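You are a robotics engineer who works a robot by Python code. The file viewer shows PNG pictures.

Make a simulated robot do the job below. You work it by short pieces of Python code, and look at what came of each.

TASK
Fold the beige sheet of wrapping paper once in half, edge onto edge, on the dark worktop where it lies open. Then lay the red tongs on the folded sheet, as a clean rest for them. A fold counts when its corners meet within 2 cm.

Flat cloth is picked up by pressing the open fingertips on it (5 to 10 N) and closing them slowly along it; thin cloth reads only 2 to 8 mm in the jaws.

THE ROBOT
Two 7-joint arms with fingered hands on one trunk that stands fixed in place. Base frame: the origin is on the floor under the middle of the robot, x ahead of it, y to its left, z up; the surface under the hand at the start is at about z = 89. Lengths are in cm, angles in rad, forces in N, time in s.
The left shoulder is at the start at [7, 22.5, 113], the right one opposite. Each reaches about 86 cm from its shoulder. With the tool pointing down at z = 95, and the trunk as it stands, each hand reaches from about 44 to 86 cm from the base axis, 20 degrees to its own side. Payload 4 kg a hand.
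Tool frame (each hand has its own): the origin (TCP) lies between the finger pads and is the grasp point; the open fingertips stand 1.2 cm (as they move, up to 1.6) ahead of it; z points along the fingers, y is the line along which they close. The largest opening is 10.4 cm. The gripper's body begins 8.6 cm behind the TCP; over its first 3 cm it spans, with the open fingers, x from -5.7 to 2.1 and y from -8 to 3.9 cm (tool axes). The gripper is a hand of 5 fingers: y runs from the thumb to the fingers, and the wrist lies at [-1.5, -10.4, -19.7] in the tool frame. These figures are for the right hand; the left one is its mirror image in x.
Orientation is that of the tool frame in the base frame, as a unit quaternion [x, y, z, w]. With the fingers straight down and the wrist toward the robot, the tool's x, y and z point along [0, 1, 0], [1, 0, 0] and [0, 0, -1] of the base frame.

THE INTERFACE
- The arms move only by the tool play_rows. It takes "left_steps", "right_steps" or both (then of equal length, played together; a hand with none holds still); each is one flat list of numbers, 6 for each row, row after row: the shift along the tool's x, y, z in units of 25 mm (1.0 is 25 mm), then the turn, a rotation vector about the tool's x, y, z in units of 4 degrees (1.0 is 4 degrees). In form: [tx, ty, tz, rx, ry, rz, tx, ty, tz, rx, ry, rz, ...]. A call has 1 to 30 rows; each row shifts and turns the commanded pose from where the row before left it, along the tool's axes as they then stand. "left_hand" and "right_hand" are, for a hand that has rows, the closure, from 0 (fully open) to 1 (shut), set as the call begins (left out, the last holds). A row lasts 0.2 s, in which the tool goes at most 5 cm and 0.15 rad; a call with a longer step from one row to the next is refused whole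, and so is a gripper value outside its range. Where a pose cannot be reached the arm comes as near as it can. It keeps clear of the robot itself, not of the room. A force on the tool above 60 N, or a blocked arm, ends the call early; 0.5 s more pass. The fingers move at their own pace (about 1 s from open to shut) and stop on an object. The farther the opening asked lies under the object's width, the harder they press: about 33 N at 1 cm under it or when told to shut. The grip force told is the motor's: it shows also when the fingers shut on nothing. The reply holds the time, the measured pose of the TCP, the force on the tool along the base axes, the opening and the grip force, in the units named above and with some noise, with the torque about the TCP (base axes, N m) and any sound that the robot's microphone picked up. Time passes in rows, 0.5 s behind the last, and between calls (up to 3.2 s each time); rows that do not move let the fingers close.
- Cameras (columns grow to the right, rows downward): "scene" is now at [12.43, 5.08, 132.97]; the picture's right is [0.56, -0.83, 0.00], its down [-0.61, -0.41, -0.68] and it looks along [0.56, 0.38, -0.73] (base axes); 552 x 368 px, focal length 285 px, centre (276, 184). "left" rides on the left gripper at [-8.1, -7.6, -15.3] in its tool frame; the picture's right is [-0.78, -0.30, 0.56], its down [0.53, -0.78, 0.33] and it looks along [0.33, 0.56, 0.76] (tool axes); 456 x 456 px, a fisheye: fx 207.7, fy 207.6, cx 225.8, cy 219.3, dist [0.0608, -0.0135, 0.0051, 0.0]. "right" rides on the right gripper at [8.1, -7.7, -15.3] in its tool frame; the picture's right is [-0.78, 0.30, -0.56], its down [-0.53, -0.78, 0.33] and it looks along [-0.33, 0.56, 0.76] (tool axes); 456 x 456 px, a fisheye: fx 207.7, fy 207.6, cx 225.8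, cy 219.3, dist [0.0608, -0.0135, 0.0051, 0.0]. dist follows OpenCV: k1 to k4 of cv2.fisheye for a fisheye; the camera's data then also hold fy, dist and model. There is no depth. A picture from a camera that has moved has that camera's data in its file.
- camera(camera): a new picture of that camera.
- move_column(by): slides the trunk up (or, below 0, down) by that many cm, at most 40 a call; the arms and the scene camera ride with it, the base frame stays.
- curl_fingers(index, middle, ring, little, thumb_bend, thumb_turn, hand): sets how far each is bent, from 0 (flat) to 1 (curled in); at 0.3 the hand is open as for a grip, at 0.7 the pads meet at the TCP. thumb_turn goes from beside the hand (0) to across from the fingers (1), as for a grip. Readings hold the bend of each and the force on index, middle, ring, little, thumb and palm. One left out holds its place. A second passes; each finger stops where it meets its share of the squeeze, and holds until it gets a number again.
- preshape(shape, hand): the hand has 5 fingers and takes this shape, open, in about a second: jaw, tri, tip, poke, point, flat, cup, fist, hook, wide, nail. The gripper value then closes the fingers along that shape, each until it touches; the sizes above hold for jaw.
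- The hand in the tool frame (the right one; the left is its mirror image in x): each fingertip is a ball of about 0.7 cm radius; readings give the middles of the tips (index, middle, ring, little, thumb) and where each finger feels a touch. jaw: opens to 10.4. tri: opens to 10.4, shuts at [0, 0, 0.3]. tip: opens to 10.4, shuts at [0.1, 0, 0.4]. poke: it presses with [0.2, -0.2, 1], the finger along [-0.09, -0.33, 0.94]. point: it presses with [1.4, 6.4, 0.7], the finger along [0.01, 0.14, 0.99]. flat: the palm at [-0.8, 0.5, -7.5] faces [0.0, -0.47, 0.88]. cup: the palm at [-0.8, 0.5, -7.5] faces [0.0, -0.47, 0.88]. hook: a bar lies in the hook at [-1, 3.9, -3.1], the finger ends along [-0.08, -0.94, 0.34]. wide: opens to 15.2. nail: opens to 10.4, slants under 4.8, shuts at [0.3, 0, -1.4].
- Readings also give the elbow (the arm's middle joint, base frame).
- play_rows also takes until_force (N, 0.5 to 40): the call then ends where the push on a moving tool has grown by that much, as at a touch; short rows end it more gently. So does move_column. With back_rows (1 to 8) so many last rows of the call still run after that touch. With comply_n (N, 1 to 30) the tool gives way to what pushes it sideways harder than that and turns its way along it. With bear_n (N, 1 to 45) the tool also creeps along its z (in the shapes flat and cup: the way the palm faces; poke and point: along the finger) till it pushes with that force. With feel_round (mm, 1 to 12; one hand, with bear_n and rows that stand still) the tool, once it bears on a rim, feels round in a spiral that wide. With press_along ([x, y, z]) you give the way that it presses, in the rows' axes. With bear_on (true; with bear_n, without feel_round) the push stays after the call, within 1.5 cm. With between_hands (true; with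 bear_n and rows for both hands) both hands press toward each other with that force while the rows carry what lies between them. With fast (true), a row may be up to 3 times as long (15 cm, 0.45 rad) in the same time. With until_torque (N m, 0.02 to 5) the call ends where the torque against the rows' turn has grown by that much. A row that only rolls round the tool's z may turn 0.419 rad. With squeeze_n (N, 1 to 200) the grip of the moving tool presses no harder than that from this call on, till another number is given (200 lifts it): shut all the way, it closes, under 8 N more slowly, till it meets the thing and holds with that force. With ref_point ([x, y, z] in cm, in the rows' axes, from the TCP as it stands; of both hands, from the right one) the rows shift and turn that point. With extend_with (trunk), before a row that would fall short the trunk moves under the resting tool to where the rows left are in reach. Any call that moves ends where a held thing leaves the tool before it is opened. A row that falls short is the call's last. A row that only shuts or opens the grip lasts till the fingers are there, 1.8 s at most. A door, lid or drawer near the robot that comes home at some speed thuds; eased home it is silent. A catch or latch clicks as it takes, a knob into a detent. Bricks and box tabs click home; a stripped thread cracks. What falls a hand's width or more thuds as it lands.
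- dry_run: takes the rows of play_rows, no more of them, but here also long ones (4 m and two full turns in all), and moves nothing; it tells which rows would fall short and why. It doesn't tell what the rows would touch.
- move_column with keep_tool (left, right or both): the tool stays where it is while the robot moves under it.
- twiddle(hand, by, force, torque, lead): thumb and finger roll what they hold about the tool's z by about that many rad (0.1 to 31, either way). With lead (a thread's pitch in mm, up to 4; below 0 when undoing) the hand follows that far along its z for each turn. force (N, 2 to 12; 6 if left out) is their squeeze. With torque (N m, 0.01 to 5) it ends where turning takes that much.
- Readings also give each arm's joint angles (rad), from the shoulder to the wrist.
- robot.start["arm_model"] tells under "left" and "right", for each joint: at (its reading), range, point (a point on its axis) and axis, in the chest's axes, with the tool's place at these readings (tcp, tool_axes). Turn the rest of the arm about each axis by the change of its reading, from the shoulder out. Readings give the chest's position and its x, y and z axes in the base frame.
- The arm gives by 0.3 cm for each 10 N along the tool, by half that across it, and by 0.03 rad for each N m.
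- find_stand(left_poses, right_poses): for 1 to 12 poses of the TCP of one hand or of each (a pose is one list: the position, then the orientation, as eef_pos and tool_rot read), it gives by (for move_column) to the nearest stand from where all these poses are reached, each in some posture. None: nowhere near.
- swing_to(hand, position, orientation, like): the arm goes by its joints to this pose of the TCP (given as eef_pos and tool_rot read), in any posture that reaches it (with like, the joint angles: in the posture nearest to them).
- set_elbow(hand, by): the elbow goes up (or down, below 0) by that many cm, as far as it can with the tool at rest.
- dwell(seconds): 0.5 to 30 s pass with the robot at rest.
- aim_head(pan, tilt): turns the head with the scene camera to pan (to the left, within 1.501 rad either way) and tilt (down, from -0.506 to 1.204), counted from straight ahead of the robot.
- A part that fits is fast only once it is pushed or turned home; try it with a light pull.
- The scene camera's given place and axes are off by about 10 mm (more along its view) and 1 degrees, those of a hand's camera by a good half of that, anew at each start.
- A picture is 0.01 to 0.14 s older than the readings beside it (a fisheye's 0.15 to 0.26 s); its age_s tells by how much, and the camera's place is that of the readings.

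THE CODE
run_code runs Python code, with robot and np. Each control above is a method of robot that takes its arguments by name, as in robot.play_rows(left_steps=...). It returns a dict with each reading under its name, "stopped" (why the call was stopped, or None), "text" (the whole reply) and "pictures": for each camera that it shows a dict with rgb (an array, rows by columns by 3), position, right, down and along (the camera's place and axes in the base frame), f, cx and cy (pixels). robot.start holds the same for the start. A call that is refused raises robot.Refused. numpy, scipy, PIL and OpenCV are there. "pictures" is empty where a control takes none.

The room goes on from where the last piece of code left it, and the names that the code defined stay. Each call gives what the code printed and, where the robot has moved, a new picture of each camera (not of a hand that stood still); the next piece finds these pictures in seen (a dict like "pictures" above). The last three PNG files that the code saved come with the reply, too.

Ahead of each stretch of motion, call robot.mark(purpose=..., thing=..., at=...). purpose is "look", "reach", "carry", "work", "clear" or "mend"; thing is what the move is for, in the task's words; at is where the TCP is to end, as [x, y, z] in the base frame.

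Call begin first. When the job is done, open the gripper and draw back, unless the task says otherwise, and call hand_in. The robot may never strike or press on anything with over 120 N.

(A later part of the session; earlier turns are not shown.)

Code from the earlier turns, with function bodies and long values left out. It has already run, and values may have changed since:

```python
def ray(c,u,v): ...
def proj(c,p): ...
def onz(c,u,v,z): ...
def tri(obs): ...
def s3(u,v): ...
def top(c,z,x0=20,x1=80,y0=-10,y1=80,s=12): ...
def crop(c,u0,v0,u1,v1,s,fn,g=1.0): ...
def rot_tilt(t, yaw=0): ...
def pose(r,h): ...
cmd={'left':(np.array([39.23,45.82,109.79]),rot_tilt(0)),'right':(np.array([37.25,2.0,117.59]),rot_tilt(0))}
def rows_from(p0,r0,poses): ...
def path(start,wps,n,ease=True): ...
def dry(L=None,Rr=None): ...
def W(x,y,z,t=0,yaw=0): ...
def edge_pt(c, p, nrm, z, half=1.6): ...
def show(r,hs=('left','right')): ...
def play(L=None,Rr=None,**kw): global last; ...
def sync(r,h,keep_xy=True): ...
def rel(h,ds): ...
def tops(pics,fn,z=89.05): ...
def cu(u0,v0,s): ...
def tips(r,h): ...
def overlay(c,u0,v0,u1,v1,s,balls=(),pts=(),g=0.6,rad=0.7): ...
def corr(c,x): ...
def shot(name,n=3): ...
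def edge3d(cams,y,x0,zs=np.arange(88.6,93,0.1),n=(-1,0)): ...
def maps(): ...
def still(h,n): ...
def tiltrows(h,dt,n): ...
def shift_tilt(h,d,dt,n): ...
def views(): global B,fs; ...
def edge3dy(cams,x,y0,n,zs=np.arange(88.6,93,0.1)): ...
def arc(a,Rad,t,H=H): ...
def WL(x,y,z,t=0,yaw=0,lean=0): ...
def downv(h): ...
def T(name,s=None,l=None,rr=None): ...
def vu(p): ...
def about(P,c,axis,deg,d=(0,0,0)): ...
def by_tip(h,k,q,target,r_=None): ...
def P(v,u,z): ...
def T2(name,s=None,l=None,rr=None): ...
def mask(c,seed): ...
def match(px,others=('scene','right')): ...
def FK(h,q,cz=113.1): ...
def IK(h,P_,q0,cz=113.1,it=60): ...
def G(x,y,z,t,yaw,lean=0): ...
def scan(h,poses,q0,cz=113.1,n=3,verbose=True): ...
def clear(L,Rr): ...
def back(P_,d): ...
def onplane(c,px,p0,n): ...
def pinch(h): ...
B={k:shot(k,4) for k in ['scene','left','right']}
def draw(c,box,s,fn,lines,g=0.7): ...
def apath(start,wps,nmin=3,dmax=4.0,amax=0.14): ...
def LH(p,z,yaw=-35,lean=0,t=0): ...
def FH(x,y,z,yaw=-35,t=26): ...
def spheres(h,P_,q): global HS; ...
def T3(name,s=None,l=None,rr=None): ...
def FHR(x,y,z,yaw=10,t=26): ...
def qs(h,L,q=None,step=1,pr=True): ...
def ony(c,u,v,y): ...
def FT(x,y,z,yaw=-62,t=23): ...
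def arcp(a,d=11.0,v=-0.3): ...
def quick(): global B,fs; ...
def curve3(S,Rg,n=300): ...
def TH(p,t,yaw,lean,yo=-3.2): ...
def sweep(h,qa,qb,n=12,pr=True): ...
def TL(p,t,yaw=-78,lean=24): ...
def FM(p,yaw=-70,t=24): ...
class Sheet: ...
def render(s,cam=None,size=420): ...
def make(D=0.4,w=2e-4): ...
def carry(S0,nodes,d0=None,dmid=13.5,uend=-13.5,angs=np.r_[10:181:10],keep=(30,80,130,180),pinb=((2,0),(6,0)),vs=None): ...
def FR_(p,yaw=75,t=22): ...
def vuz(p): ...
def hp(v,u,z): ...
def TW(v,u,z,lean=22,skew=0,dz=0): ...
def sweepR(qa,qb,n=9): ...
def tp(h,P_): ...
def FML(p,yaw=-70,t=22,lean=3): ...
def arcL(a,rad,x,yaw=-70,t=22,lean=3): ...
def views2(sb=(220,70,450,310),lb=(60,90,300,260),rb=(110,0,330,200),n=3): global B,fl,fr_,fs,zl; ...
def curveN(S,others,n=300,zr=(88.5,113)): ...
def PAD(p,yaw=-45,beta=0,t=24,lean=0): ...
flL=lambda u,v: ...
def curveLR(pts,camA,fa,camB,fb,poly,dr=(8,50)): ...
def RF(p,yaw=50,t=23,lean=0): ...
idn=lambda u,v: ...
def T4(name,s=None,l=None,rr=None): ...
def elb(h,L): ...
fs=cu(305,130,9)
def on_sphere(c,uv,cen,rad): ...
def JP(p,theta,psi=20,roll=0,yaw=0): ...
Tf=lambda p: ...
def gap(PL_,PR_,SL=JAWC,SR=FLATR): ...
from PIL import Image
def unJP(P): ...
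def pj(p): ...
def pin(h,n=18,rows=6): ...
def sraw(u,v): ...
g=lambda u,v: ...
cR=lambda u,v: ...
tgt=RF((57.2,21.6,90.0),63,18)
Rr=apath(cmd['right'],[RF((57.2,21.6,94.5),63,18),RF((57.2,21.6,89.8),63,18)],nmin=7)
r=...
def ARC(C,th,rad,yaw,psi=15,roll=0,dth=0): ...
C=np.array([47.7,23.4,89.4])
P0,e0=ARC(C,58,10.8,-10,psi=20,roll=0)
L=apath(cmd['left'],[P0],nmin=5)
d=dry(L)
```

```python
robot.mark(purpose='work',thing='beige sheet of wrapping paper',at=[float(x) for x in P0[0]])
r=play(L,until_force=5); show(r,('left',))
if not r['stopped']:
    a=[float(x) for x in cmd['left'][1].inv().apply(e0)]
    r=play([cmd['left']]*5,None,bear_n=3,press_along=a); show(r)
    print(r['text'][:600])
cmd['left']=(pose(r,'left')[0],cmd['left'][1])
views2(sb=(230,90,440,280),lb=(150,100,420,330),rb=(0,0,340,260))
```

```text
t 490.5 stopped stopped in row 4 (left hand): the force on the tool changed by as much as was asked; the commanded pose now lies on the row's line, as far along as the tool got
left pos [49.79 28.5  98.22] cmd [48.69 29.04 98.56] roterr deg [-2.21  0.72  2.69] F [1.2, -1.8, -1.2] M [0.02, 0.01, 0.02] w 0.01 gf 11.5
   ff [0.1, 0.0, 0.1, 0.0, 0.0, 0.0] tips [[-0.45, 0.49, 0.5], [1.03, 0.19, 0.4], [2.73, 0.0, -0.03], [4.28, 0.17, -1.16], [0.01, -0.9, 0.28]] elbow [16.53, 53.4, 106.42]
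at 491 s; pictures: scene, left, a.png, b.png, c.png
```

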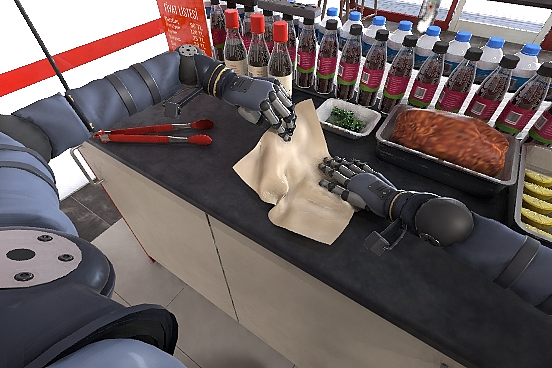

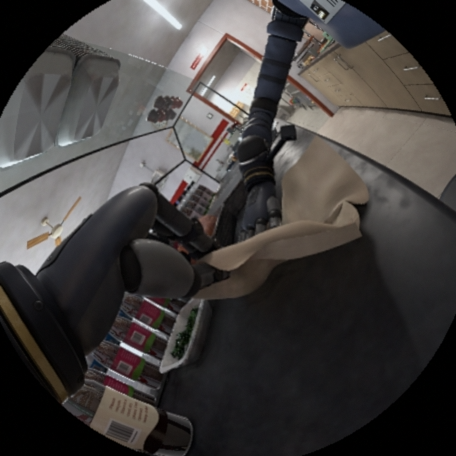

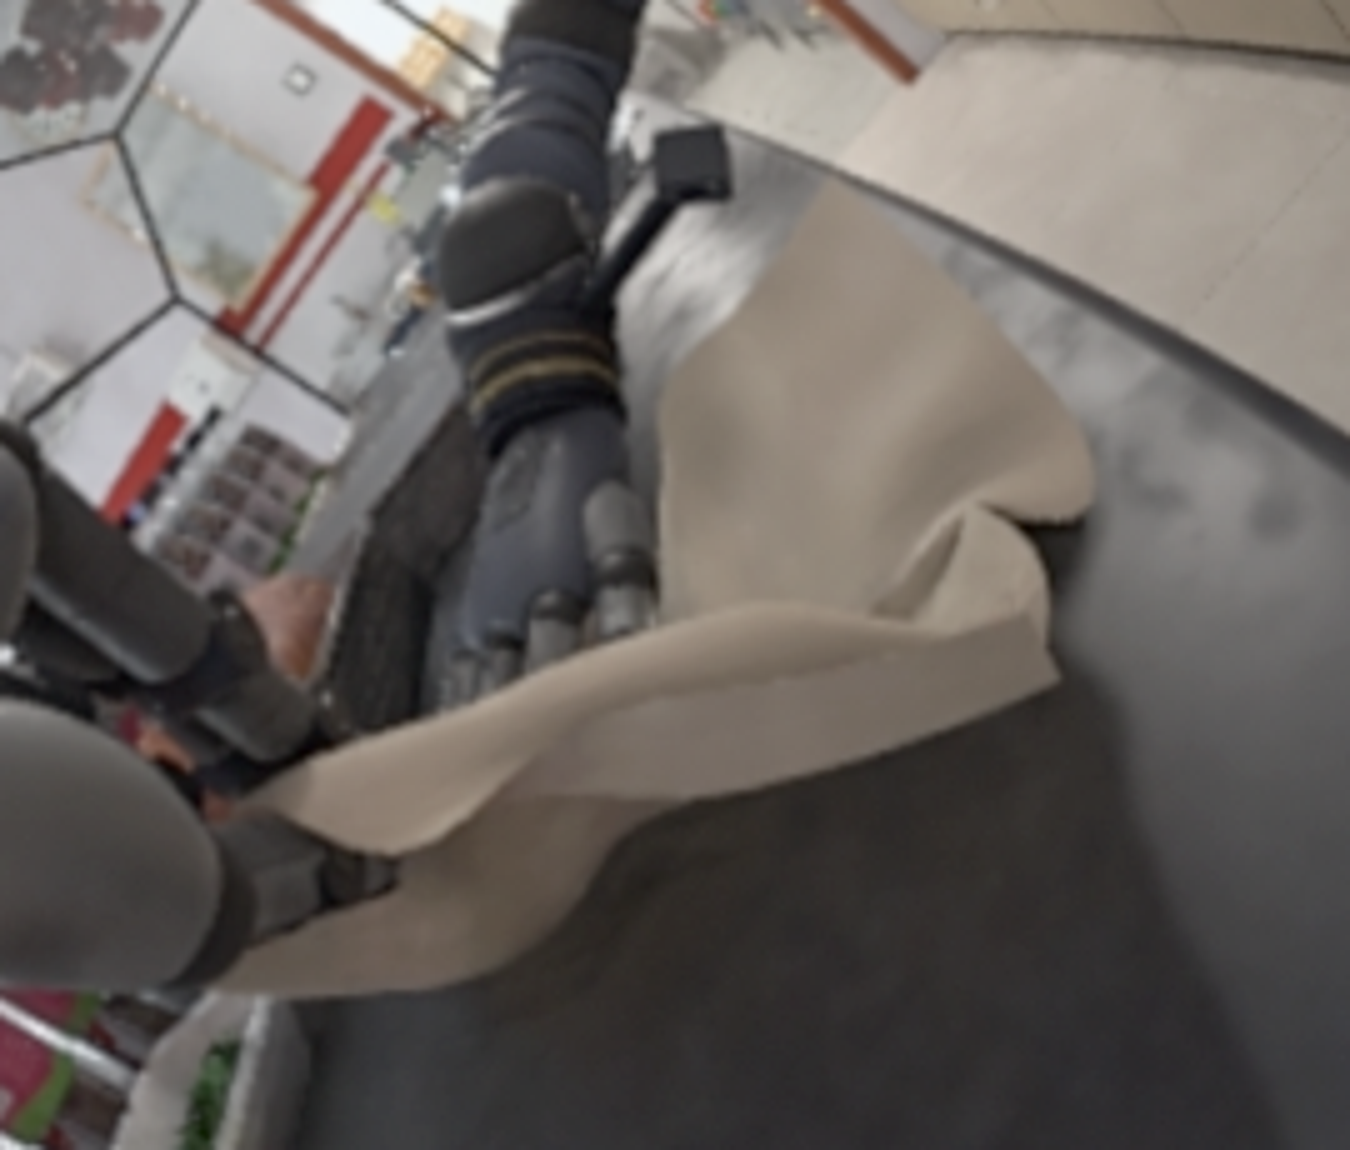

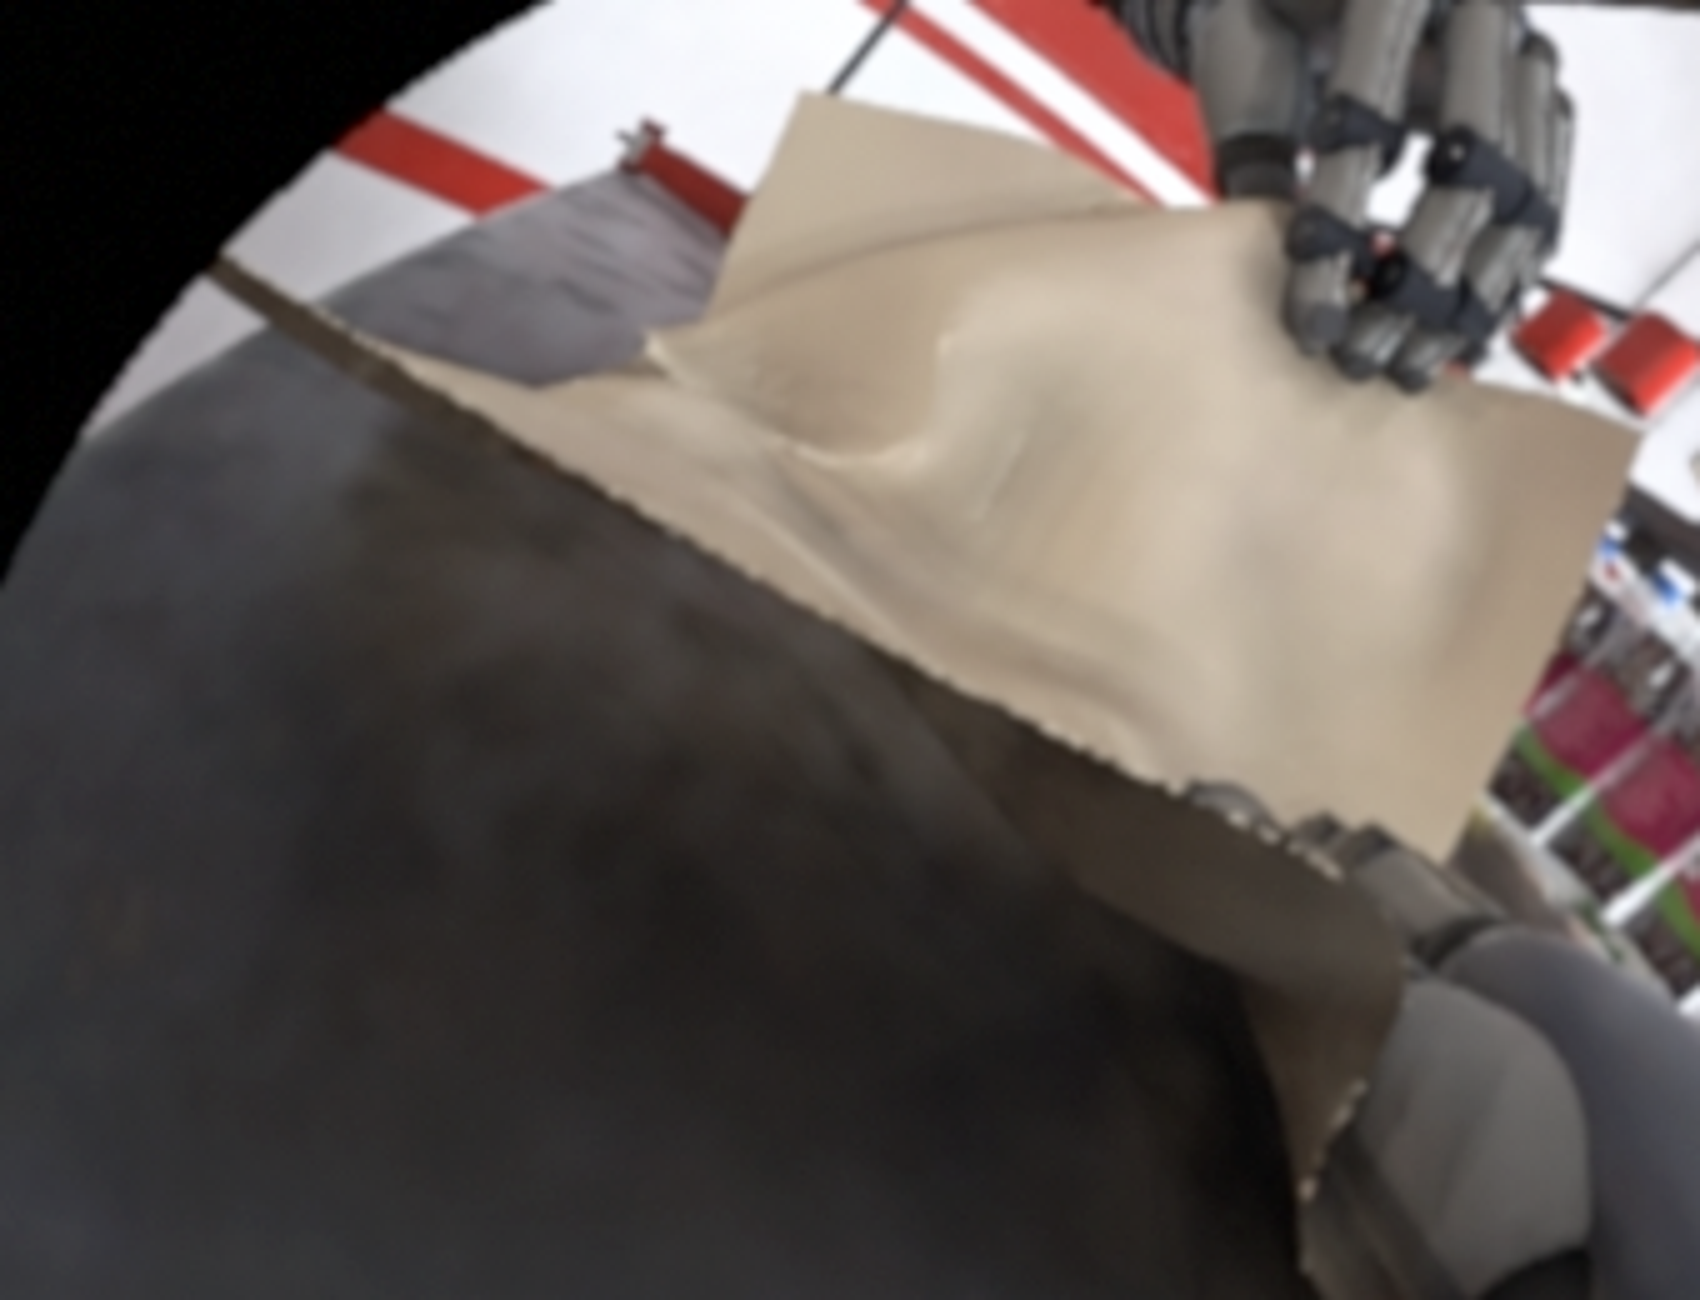

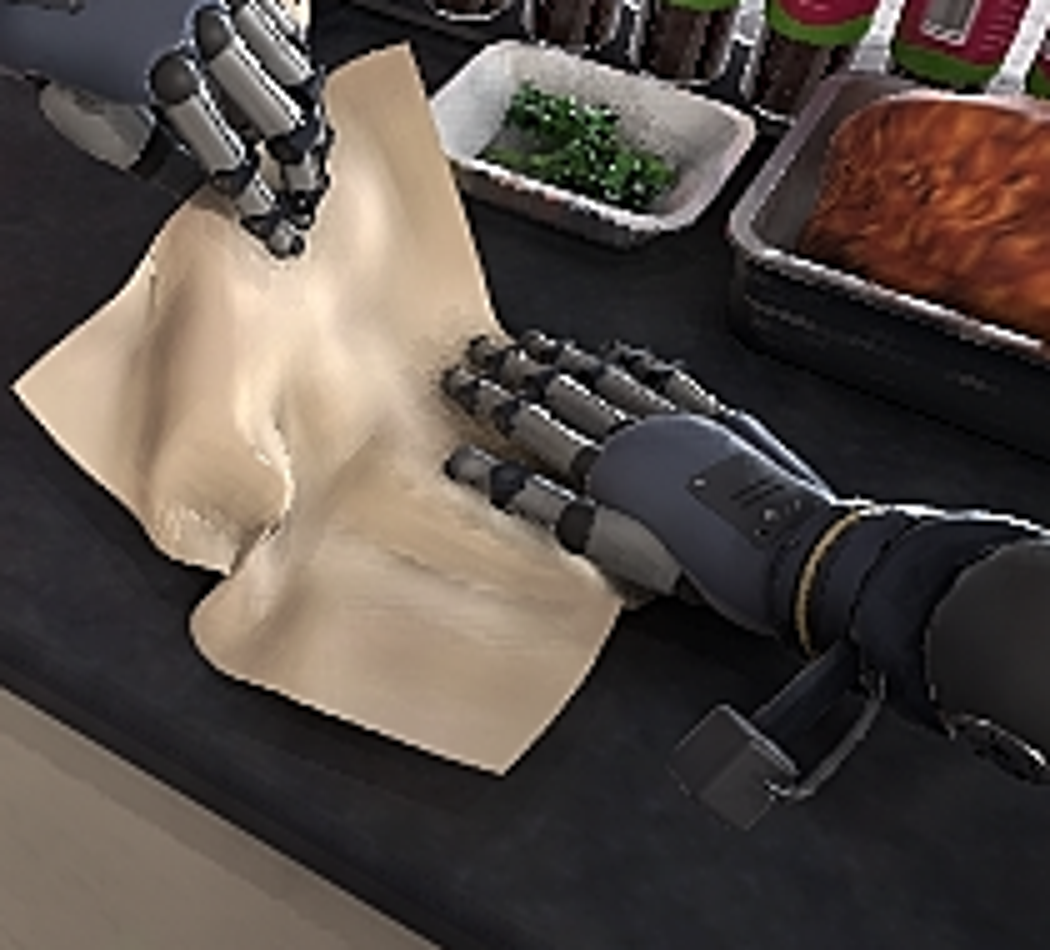

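```python
cmd['left']=pose(r,'left'); print(unJP(cmd['left']))
FL=T3('FL',s=(408,42),rr=(1642,428))
NL=T3('NL',s=(12,385),l=(1060,682),rr=(803,92))
NR=T3('NR',s=(503,773),l=(838,182))
p=T3('n1',s=(191,625),l=(1095,500)); 
p=T3('n2',s=(222,575),l=(1010,515)); 
p=T3('n3',s=(160,550),l=(1045,570)); 
p=T3('rk',s=(620,605),l=(665,390)); 
Pp=pose(r,'left')[0]
print(np.linalg.norm(FL-Pp),np.linalg.norm(NL-Pp),np.round(onz(B['scene'],*fs(503,330),89.5),1),np.linalg.norm(FL-onz(B['scene'],*fs(503,330),89.5)))
```

```text
[55.5 15.6 -5.8]
FL [ 58.   27.5 102.6] err 0.9
NL [39.3 33.7 95.4] err 4.0
NR [35.6 10.8 93.5] err 0.4
n1 [37.5 24.2 89.2] err 0.6
n2 [39.1 24.  90.4] err 2.5
n3 [39.  26.6 90.7] err 0.3
rk [44.  10.4 93.2] err 0.6
9.367480647743085 12.025588631309782 [59.  21.7 89.5] 14.37673179805197
at 491 s; pictures: none, as the robot has not moved
```

```python
Q=np.array([54.7,22.3,89.3]); yaw=-5; u=np.array([np.cos(np.radians(yaw)),np.sin(np.radians(yaw)),0])
Pp=cmd['left'][0]; C=Q+u*((Pp-Q)@u); v=Pp-C; rad=np.linalg.norm(v); th0=np.degrees(np.arcsin(v[2]/rad)); print(C,rad,th0)
wps=[ARC(C,th,rad,yaw,psi=ps,roll=ro)[0] for th,ps,ro in [(70,18,-4),(85,21,-4),(100,24,-4)]]
L=apath(cmd['left'],wps,nmin=8)
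d=dry(L); print(len(L),d[:300]); print(elb('left',L)); print([gap(P_,pose(r,'right'))[0] for P_ in L])
robot.mark(purpose='work',thing='beige sheet of wrapping paper',at=[float(x) for x in L[-1][0]])
if 'short' not in d:
    r=play(L,until_force=8); show(r)
    if r['stopped']: cmd['left']=pose(r,'left')
    views2(sb=(230,90,440,280),lb=(150,80,420,350),rb=(0,0,340,260))
```

```text
[49.29 22.77 89.3 ] 10.61184881597741 57.20034171099197
8 every row is in reach
left fingertips at the last pose, as now bent (base frame): [[48.9, 20.7, 99.1], [50.3, 20.7, 99.8], [51.7, 20.4, 100.8], [52.6, 19.8, 102.5], [49.6, 21.9, 99.6]]
([[17.0, 53.0, 106.0], [19.0, 53.0, 108.0], [23.0, 51.0, 109.0], [24.0, 50.0, 109.0]], array([ 1.29,  1.06, -0.99,  1.99,  1.71, -1.35, -0.99]), np.float64(0.0))
[9.7, 9.6, 9.3, 8.9, 8.4, 7.9, 7.6, 7.4]
t 494.7 stopped None
left pos [49.23 21.   99.76] cmd [49.13 20.94 99.75] roterr deg [ 0.19 -0.08 -0.37] F [3.0, 0.9, -4.1] M [-0.02, 0.03, 0.02] w 0.01 gf 12.0
   ff [0.0, 0.0, 0.0, 0.0, 0.0, 0.1] tips [[-0.45, 0.49, 0.5], [0.96, 0.3, 0.44], [2.84, 0.16, 0.13], [4.28, 0.17, -1.16], [0.01, -0.9, 0.28]] elbow [24.48, 50.02, 109.4]
right pos [52.01 14.03 83.66] cmd [52.   13.91 83.36] roterr deg [ 4.07 -2.42  0.41] F [-2.2, -2.4, 22.7] M [1.87, -1.02, 0.07] w 0.0 gf 0.1
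   ff [0.6, 2.4, 0.5, 0.0, 0.0, 0.0] tips [[1.17, 9.59, -2.44], [-0.99, 10.6, -1.9], [-3.31, 9.67, -2.4], [-5.55, 7.52, -3.69], [4.05, 5.7, -4.75]] elbow [36.29, -31.09, 100.93]
at 496 s; pictures: scene, left, a.png, b.png, c.png
```

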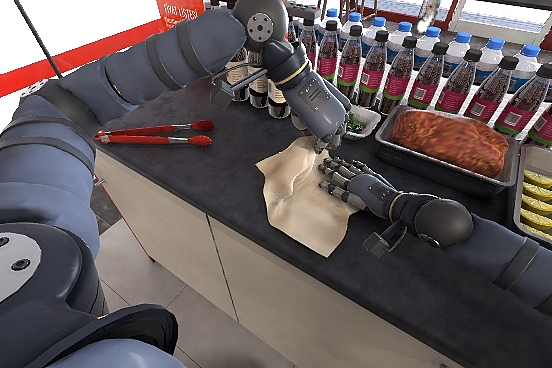

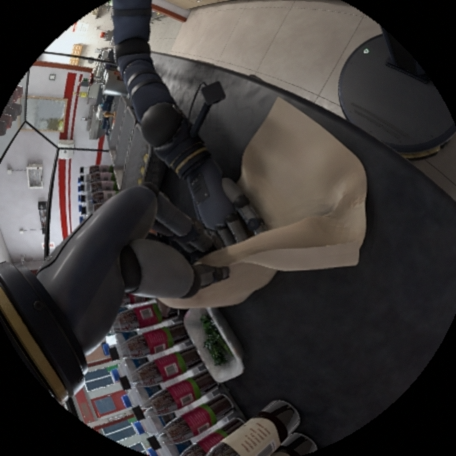

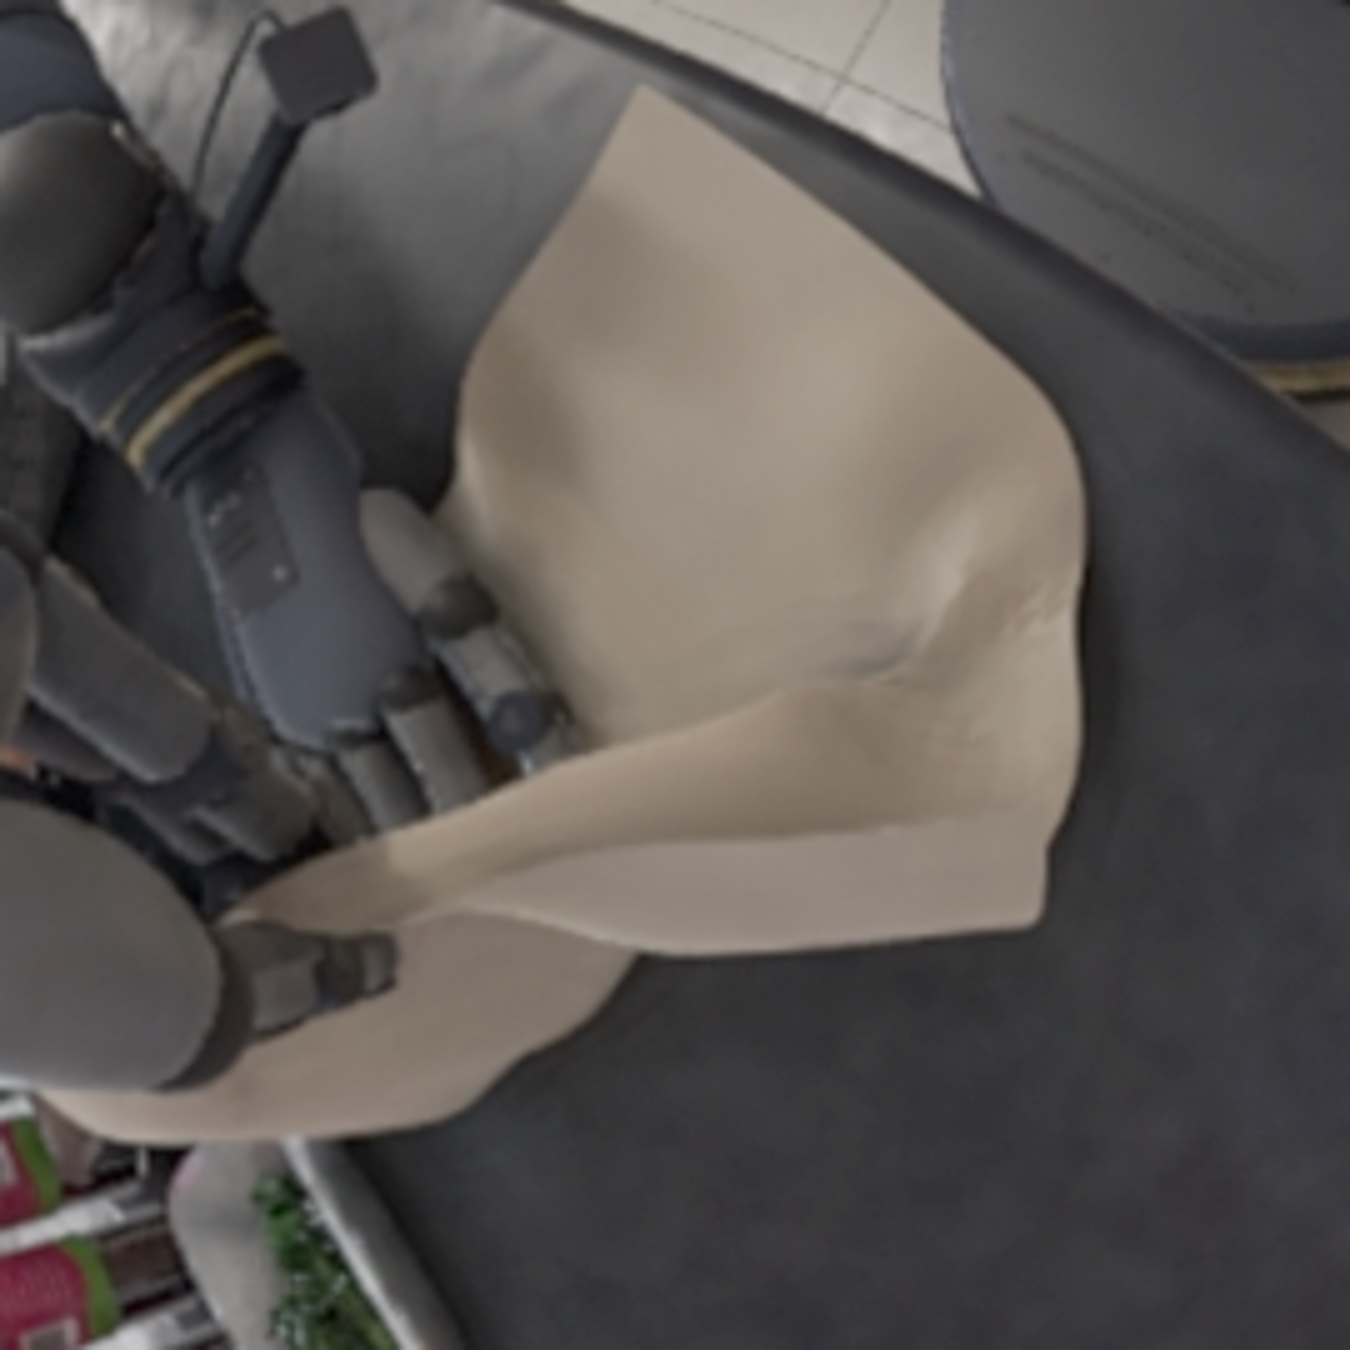

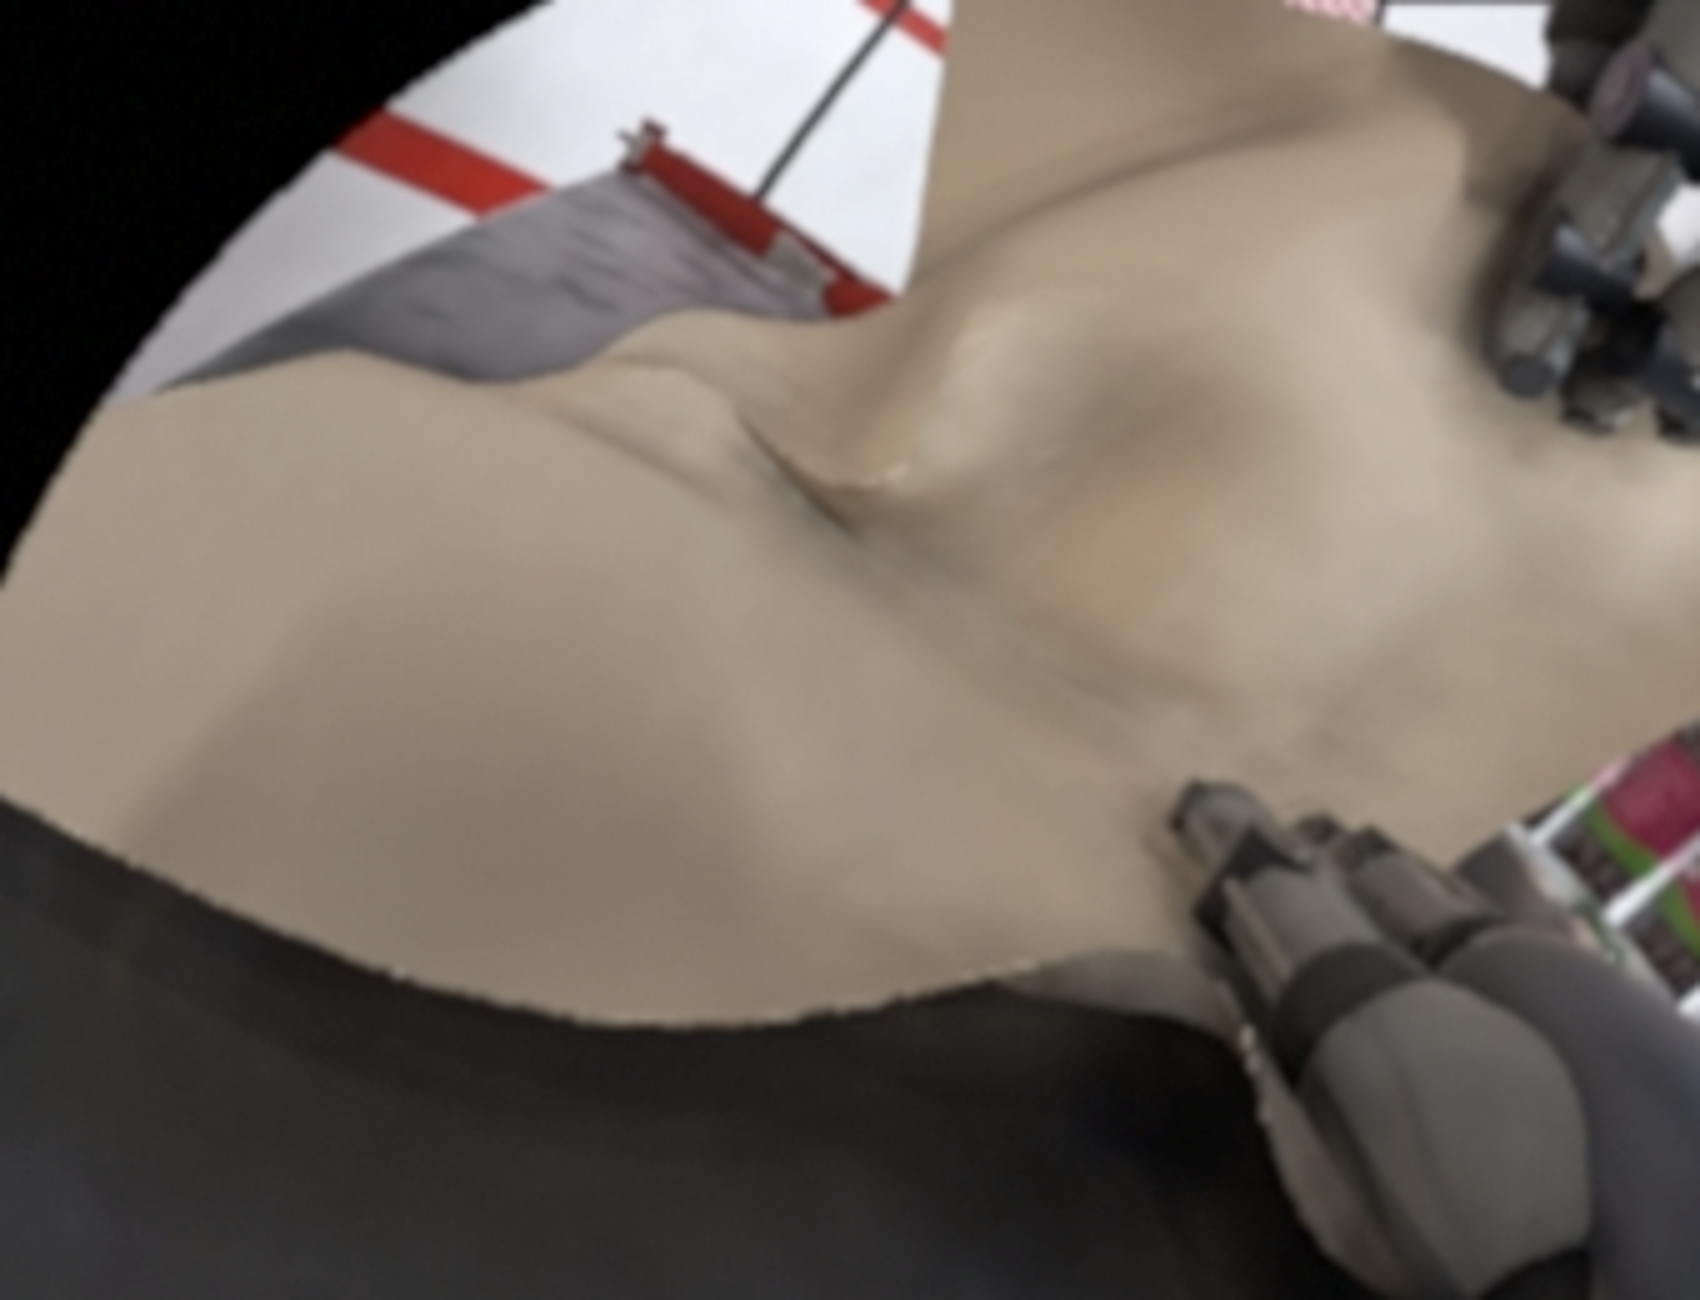

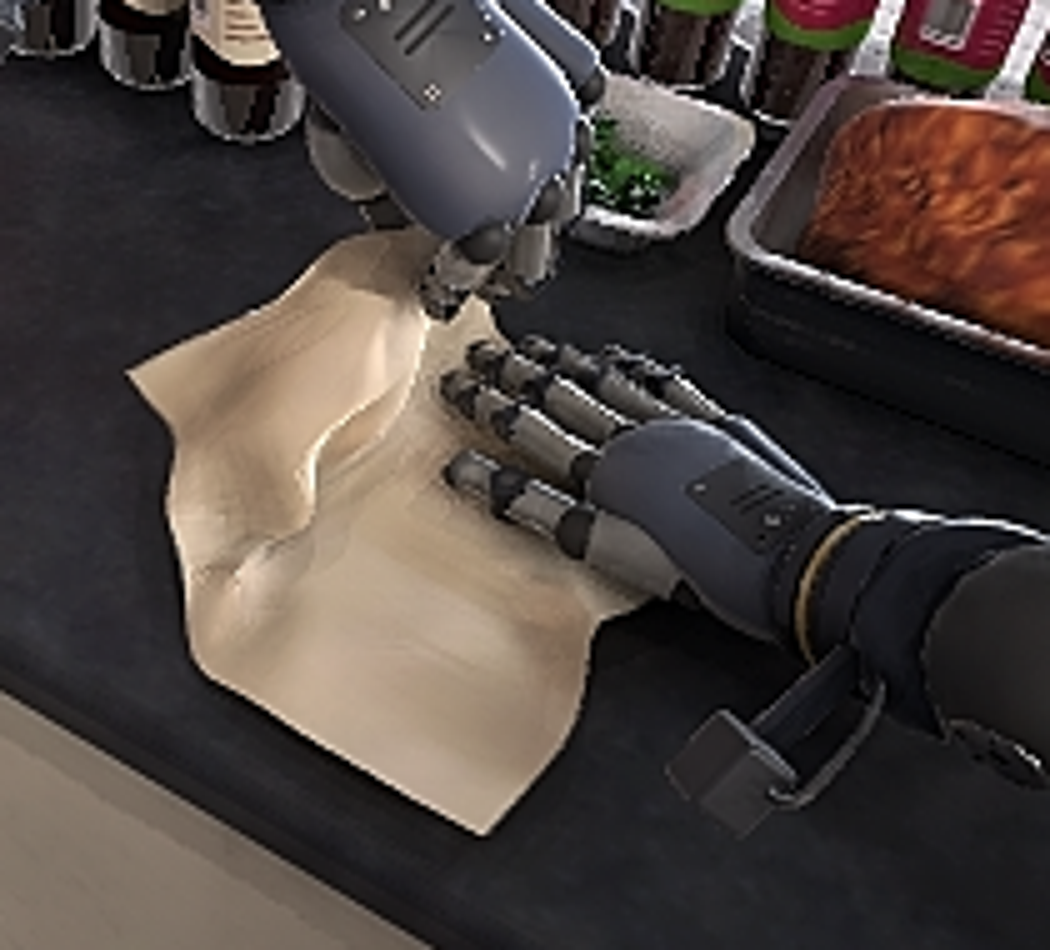

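```python
NL=T3('NL',s=(127,373),l=(1040,922))
wps=[ARC(C+u*dx,th,rd,yaw,psi=ps,roll=ro)[0] for th,ps,ro,rd,dx in [(85,21,-4,10.4,0.2),(68,18,-6,10.1,0.8)]]
L=apath(cmd['left'],wps,nmin=6)
d=dry(L); print(len(L),d[:300])
# reach test of the planned arc with a grip at the near corner
for ps in (0,15,30):
    C2=np.array([38.8,24.0,89.5])
    W=[ARC(C2,th,11.5,-5,psi=ps,dth=dt)[0] for th,dt in [(60,0),(80,0),(100,0),(120,-5),(145,-18),(172,-38)]]
    LL=L+apath(L[-1],W)
    o=qs('left',LL,pr=False); print(ps,[round(x[1],1) for x in o[::3]],np.round(o[-1][0],2),elb('left',LL)[0][-4:])
print([j['range'] for j in robot.start['arm_model']['left']['joints']] if 'joints' in robot.start['arm_model']['left'] else robot.start['arm_model']['left'])
```

```text
NL [40.9 28.8 97.7] err 3.7
6 every row is in reach
left fingertips at the last pose, as now bent (base frame): [[50.2, 25.9, 98.3], [51.6, 26.0, 98.7], [53.2, 26.3, 99.6], [54.3, 26.6, 101.2], [50.9, 27.2, 98.0]]
0 [np.float64(0.0), np.float64(0.0), np.float64(0.0), np.float64(0.0), np.float64(0.0), np.float64(0.0), np.float64(0.0), np.float64(0.0), np.float64(0.0), np.float64(0.0), np.float64(0.0), np.float64(0.0)] [ 1.59  0.53 -1.62  2.09  1.56 -1.65 -0.1 ] [[33.0, 42.0, 115.0], [36.0, 39.0, 115.0], [37.0, 37.0, 114.0], [37.0, 37.0, 114.0]]
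15 [np.float64(0.0), np.float64(0.0), np.float64(0.0), np.float64(0.0), np.float64(0.0), np.float64(0.0), np.float64(0.0), np.float64(0.0), np.float64(0.0), np.float64(0.0), np.float64(0.0)] [ 1.58  0.55 -1.61  2.26  1.35 -1.66 -0.12] [[29.0, 47.0, 112.0], [34.0, 42.0, 114.0], [36.0, 39.0, 114.0], [36.0, 38.0, 113.0]]
30 [np.float64(0.0), np.float64(0.0), np.float64(0.0), np.float64(0.0), np.float64(0.0), np.float64(0.0), np.float64(0.0), np.float64(0.0), np.float64(0.0), np.float64(0.0), np.float64(0.0)] [ 2.02  0.46 -2.07  2.43  1.22 -1.25  0.02] [[23.0, 49.0, 124.0], [30.0, 42.0, 127.0], [33.0, 37.0, 126.0], [35.0, 36.0, 125.0]]
{'at': [-0.27524, 1.39731, 1.00322, 2.04029, 1.51093, -1.68442, 0.32323], 'range': [[-1.15192, 2.96706], [-0.40143, 2.56563], [-2.56563, 2.56563], [0.03491, 2.51327], [-2.86234, 2.86234], [-2.00713, 2.00713], [-3.00197, 3.00197]], 'point': [[6.98, 15.48, 0.01], [6.98, 22.48, 0.01], [6.52, 32.23, -1.63], [6.92, 55.27, -4.16], [14.3, 54.03, 2.66], [28.71, 47.37, 16.53], [32.02, 47.37, 12.14]], 'axis': [[0.0, -1.0, -0.0002], [0.9624, 0.0001, -0.2717], [0.0469, -0.985, 0.1659], [0.6676, -0.0926, -0.7387], [-0.6839, 0.3159, -0.6577], [-0.2538, -0.9481, -0.1916], [-0.6021, -0.0002, 0.7985]], 'slides': [False, False, False, False, False, False, False], 'tcp': [39.16, 45.87, -3.2], 'tool_axes': [[0.0002, 1.0, 0.0004], [1.0, -0.0002, 0.0003], [0.0003, 0.0004, -1.0]]}
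at 496 s; pictures: scene
```

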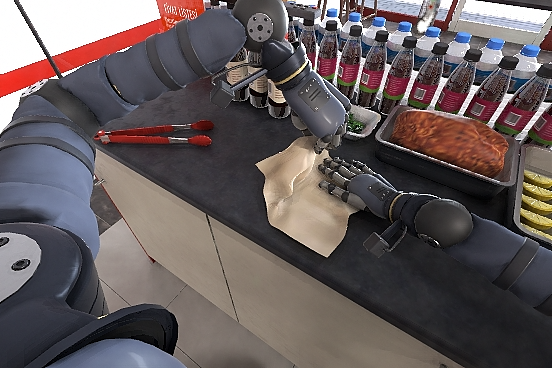

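```python
robot.mark(purpose='mend',thing='beige sheet of wrapping paper',at=[float(x) for x in L[-1][0]])
r=play(L); show(r,('left',))
r=play([cmd['left']]*3,None,left_hand=0.6); show(r)
views2(sb=(230,90,440,280),lb=(150,80,420,350),rb=(0,0,340,260))
```

```text
t 497.5 stopped None
left pos [50.3  26.47 98.85] cmd [50.42 26.47 98.66] roterr deg [-0.11 -0.08 -0.7 ] F [-0.4, -0.1, 1.1] M [-0.02, 0.03, 0.03] w 0.01 gf 11.8
   ff [0.1, 0.0, 0.0, 0.1, 0.1, 0.1] tips [[-0.45, 0.49, 0.5], [0.96, 0.3, 0.44], [2.66, -0.06, -0.04], [4.28, 0.17, -1.16], [0.01, -0.9, 0.28]] elbow [19.29, 52.55, 106.69]
t 499.7 stopped None
left pos [50.46 26.78 98.68] cmd [50.42 26.47 98.66] roterr deg [ 0.12  0.05 -0.57] F [0.7, 0.2, 0.6] M [0.02, -0.02, 0.01] w 4.25 gf 0.0
   ff [0.0, 0.1, 0.1, 0.1, 0.1, 0.1] tips [[-0.71, 2.77, 0.42], [1.11, 2.82, 0.43], [2.73, 2.82, 0.08], [4.15, 2.99, -1.24], [0.03, -2.88, 0.34]] elbow [19.66, 52.28, 106.27]
right pos [51.98 14.02 83.63] cmd [52.   13.91 83.36] roterr deg [ 3.7  -2.5   0.03] F [-1.1, -1.1, 21.9] M [1.62, -1.04, -0.07] w 9.56 gf 0.1
   ff [1.0, 3.9, 0.2, 0.0, 0.0, 0.0] tips [[1.17, 9.58, -2.5], [-1.03, 10.59, -2.01], [-3.31, 9.82, -2.36], [-5.55, 7.52, -3.69], [4.05, 5.7, -4.75]] elbow [36.38, -31.56, 100.98]
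at 500 s; pictures: scene, right, left, a.png, b.png, c.png
```

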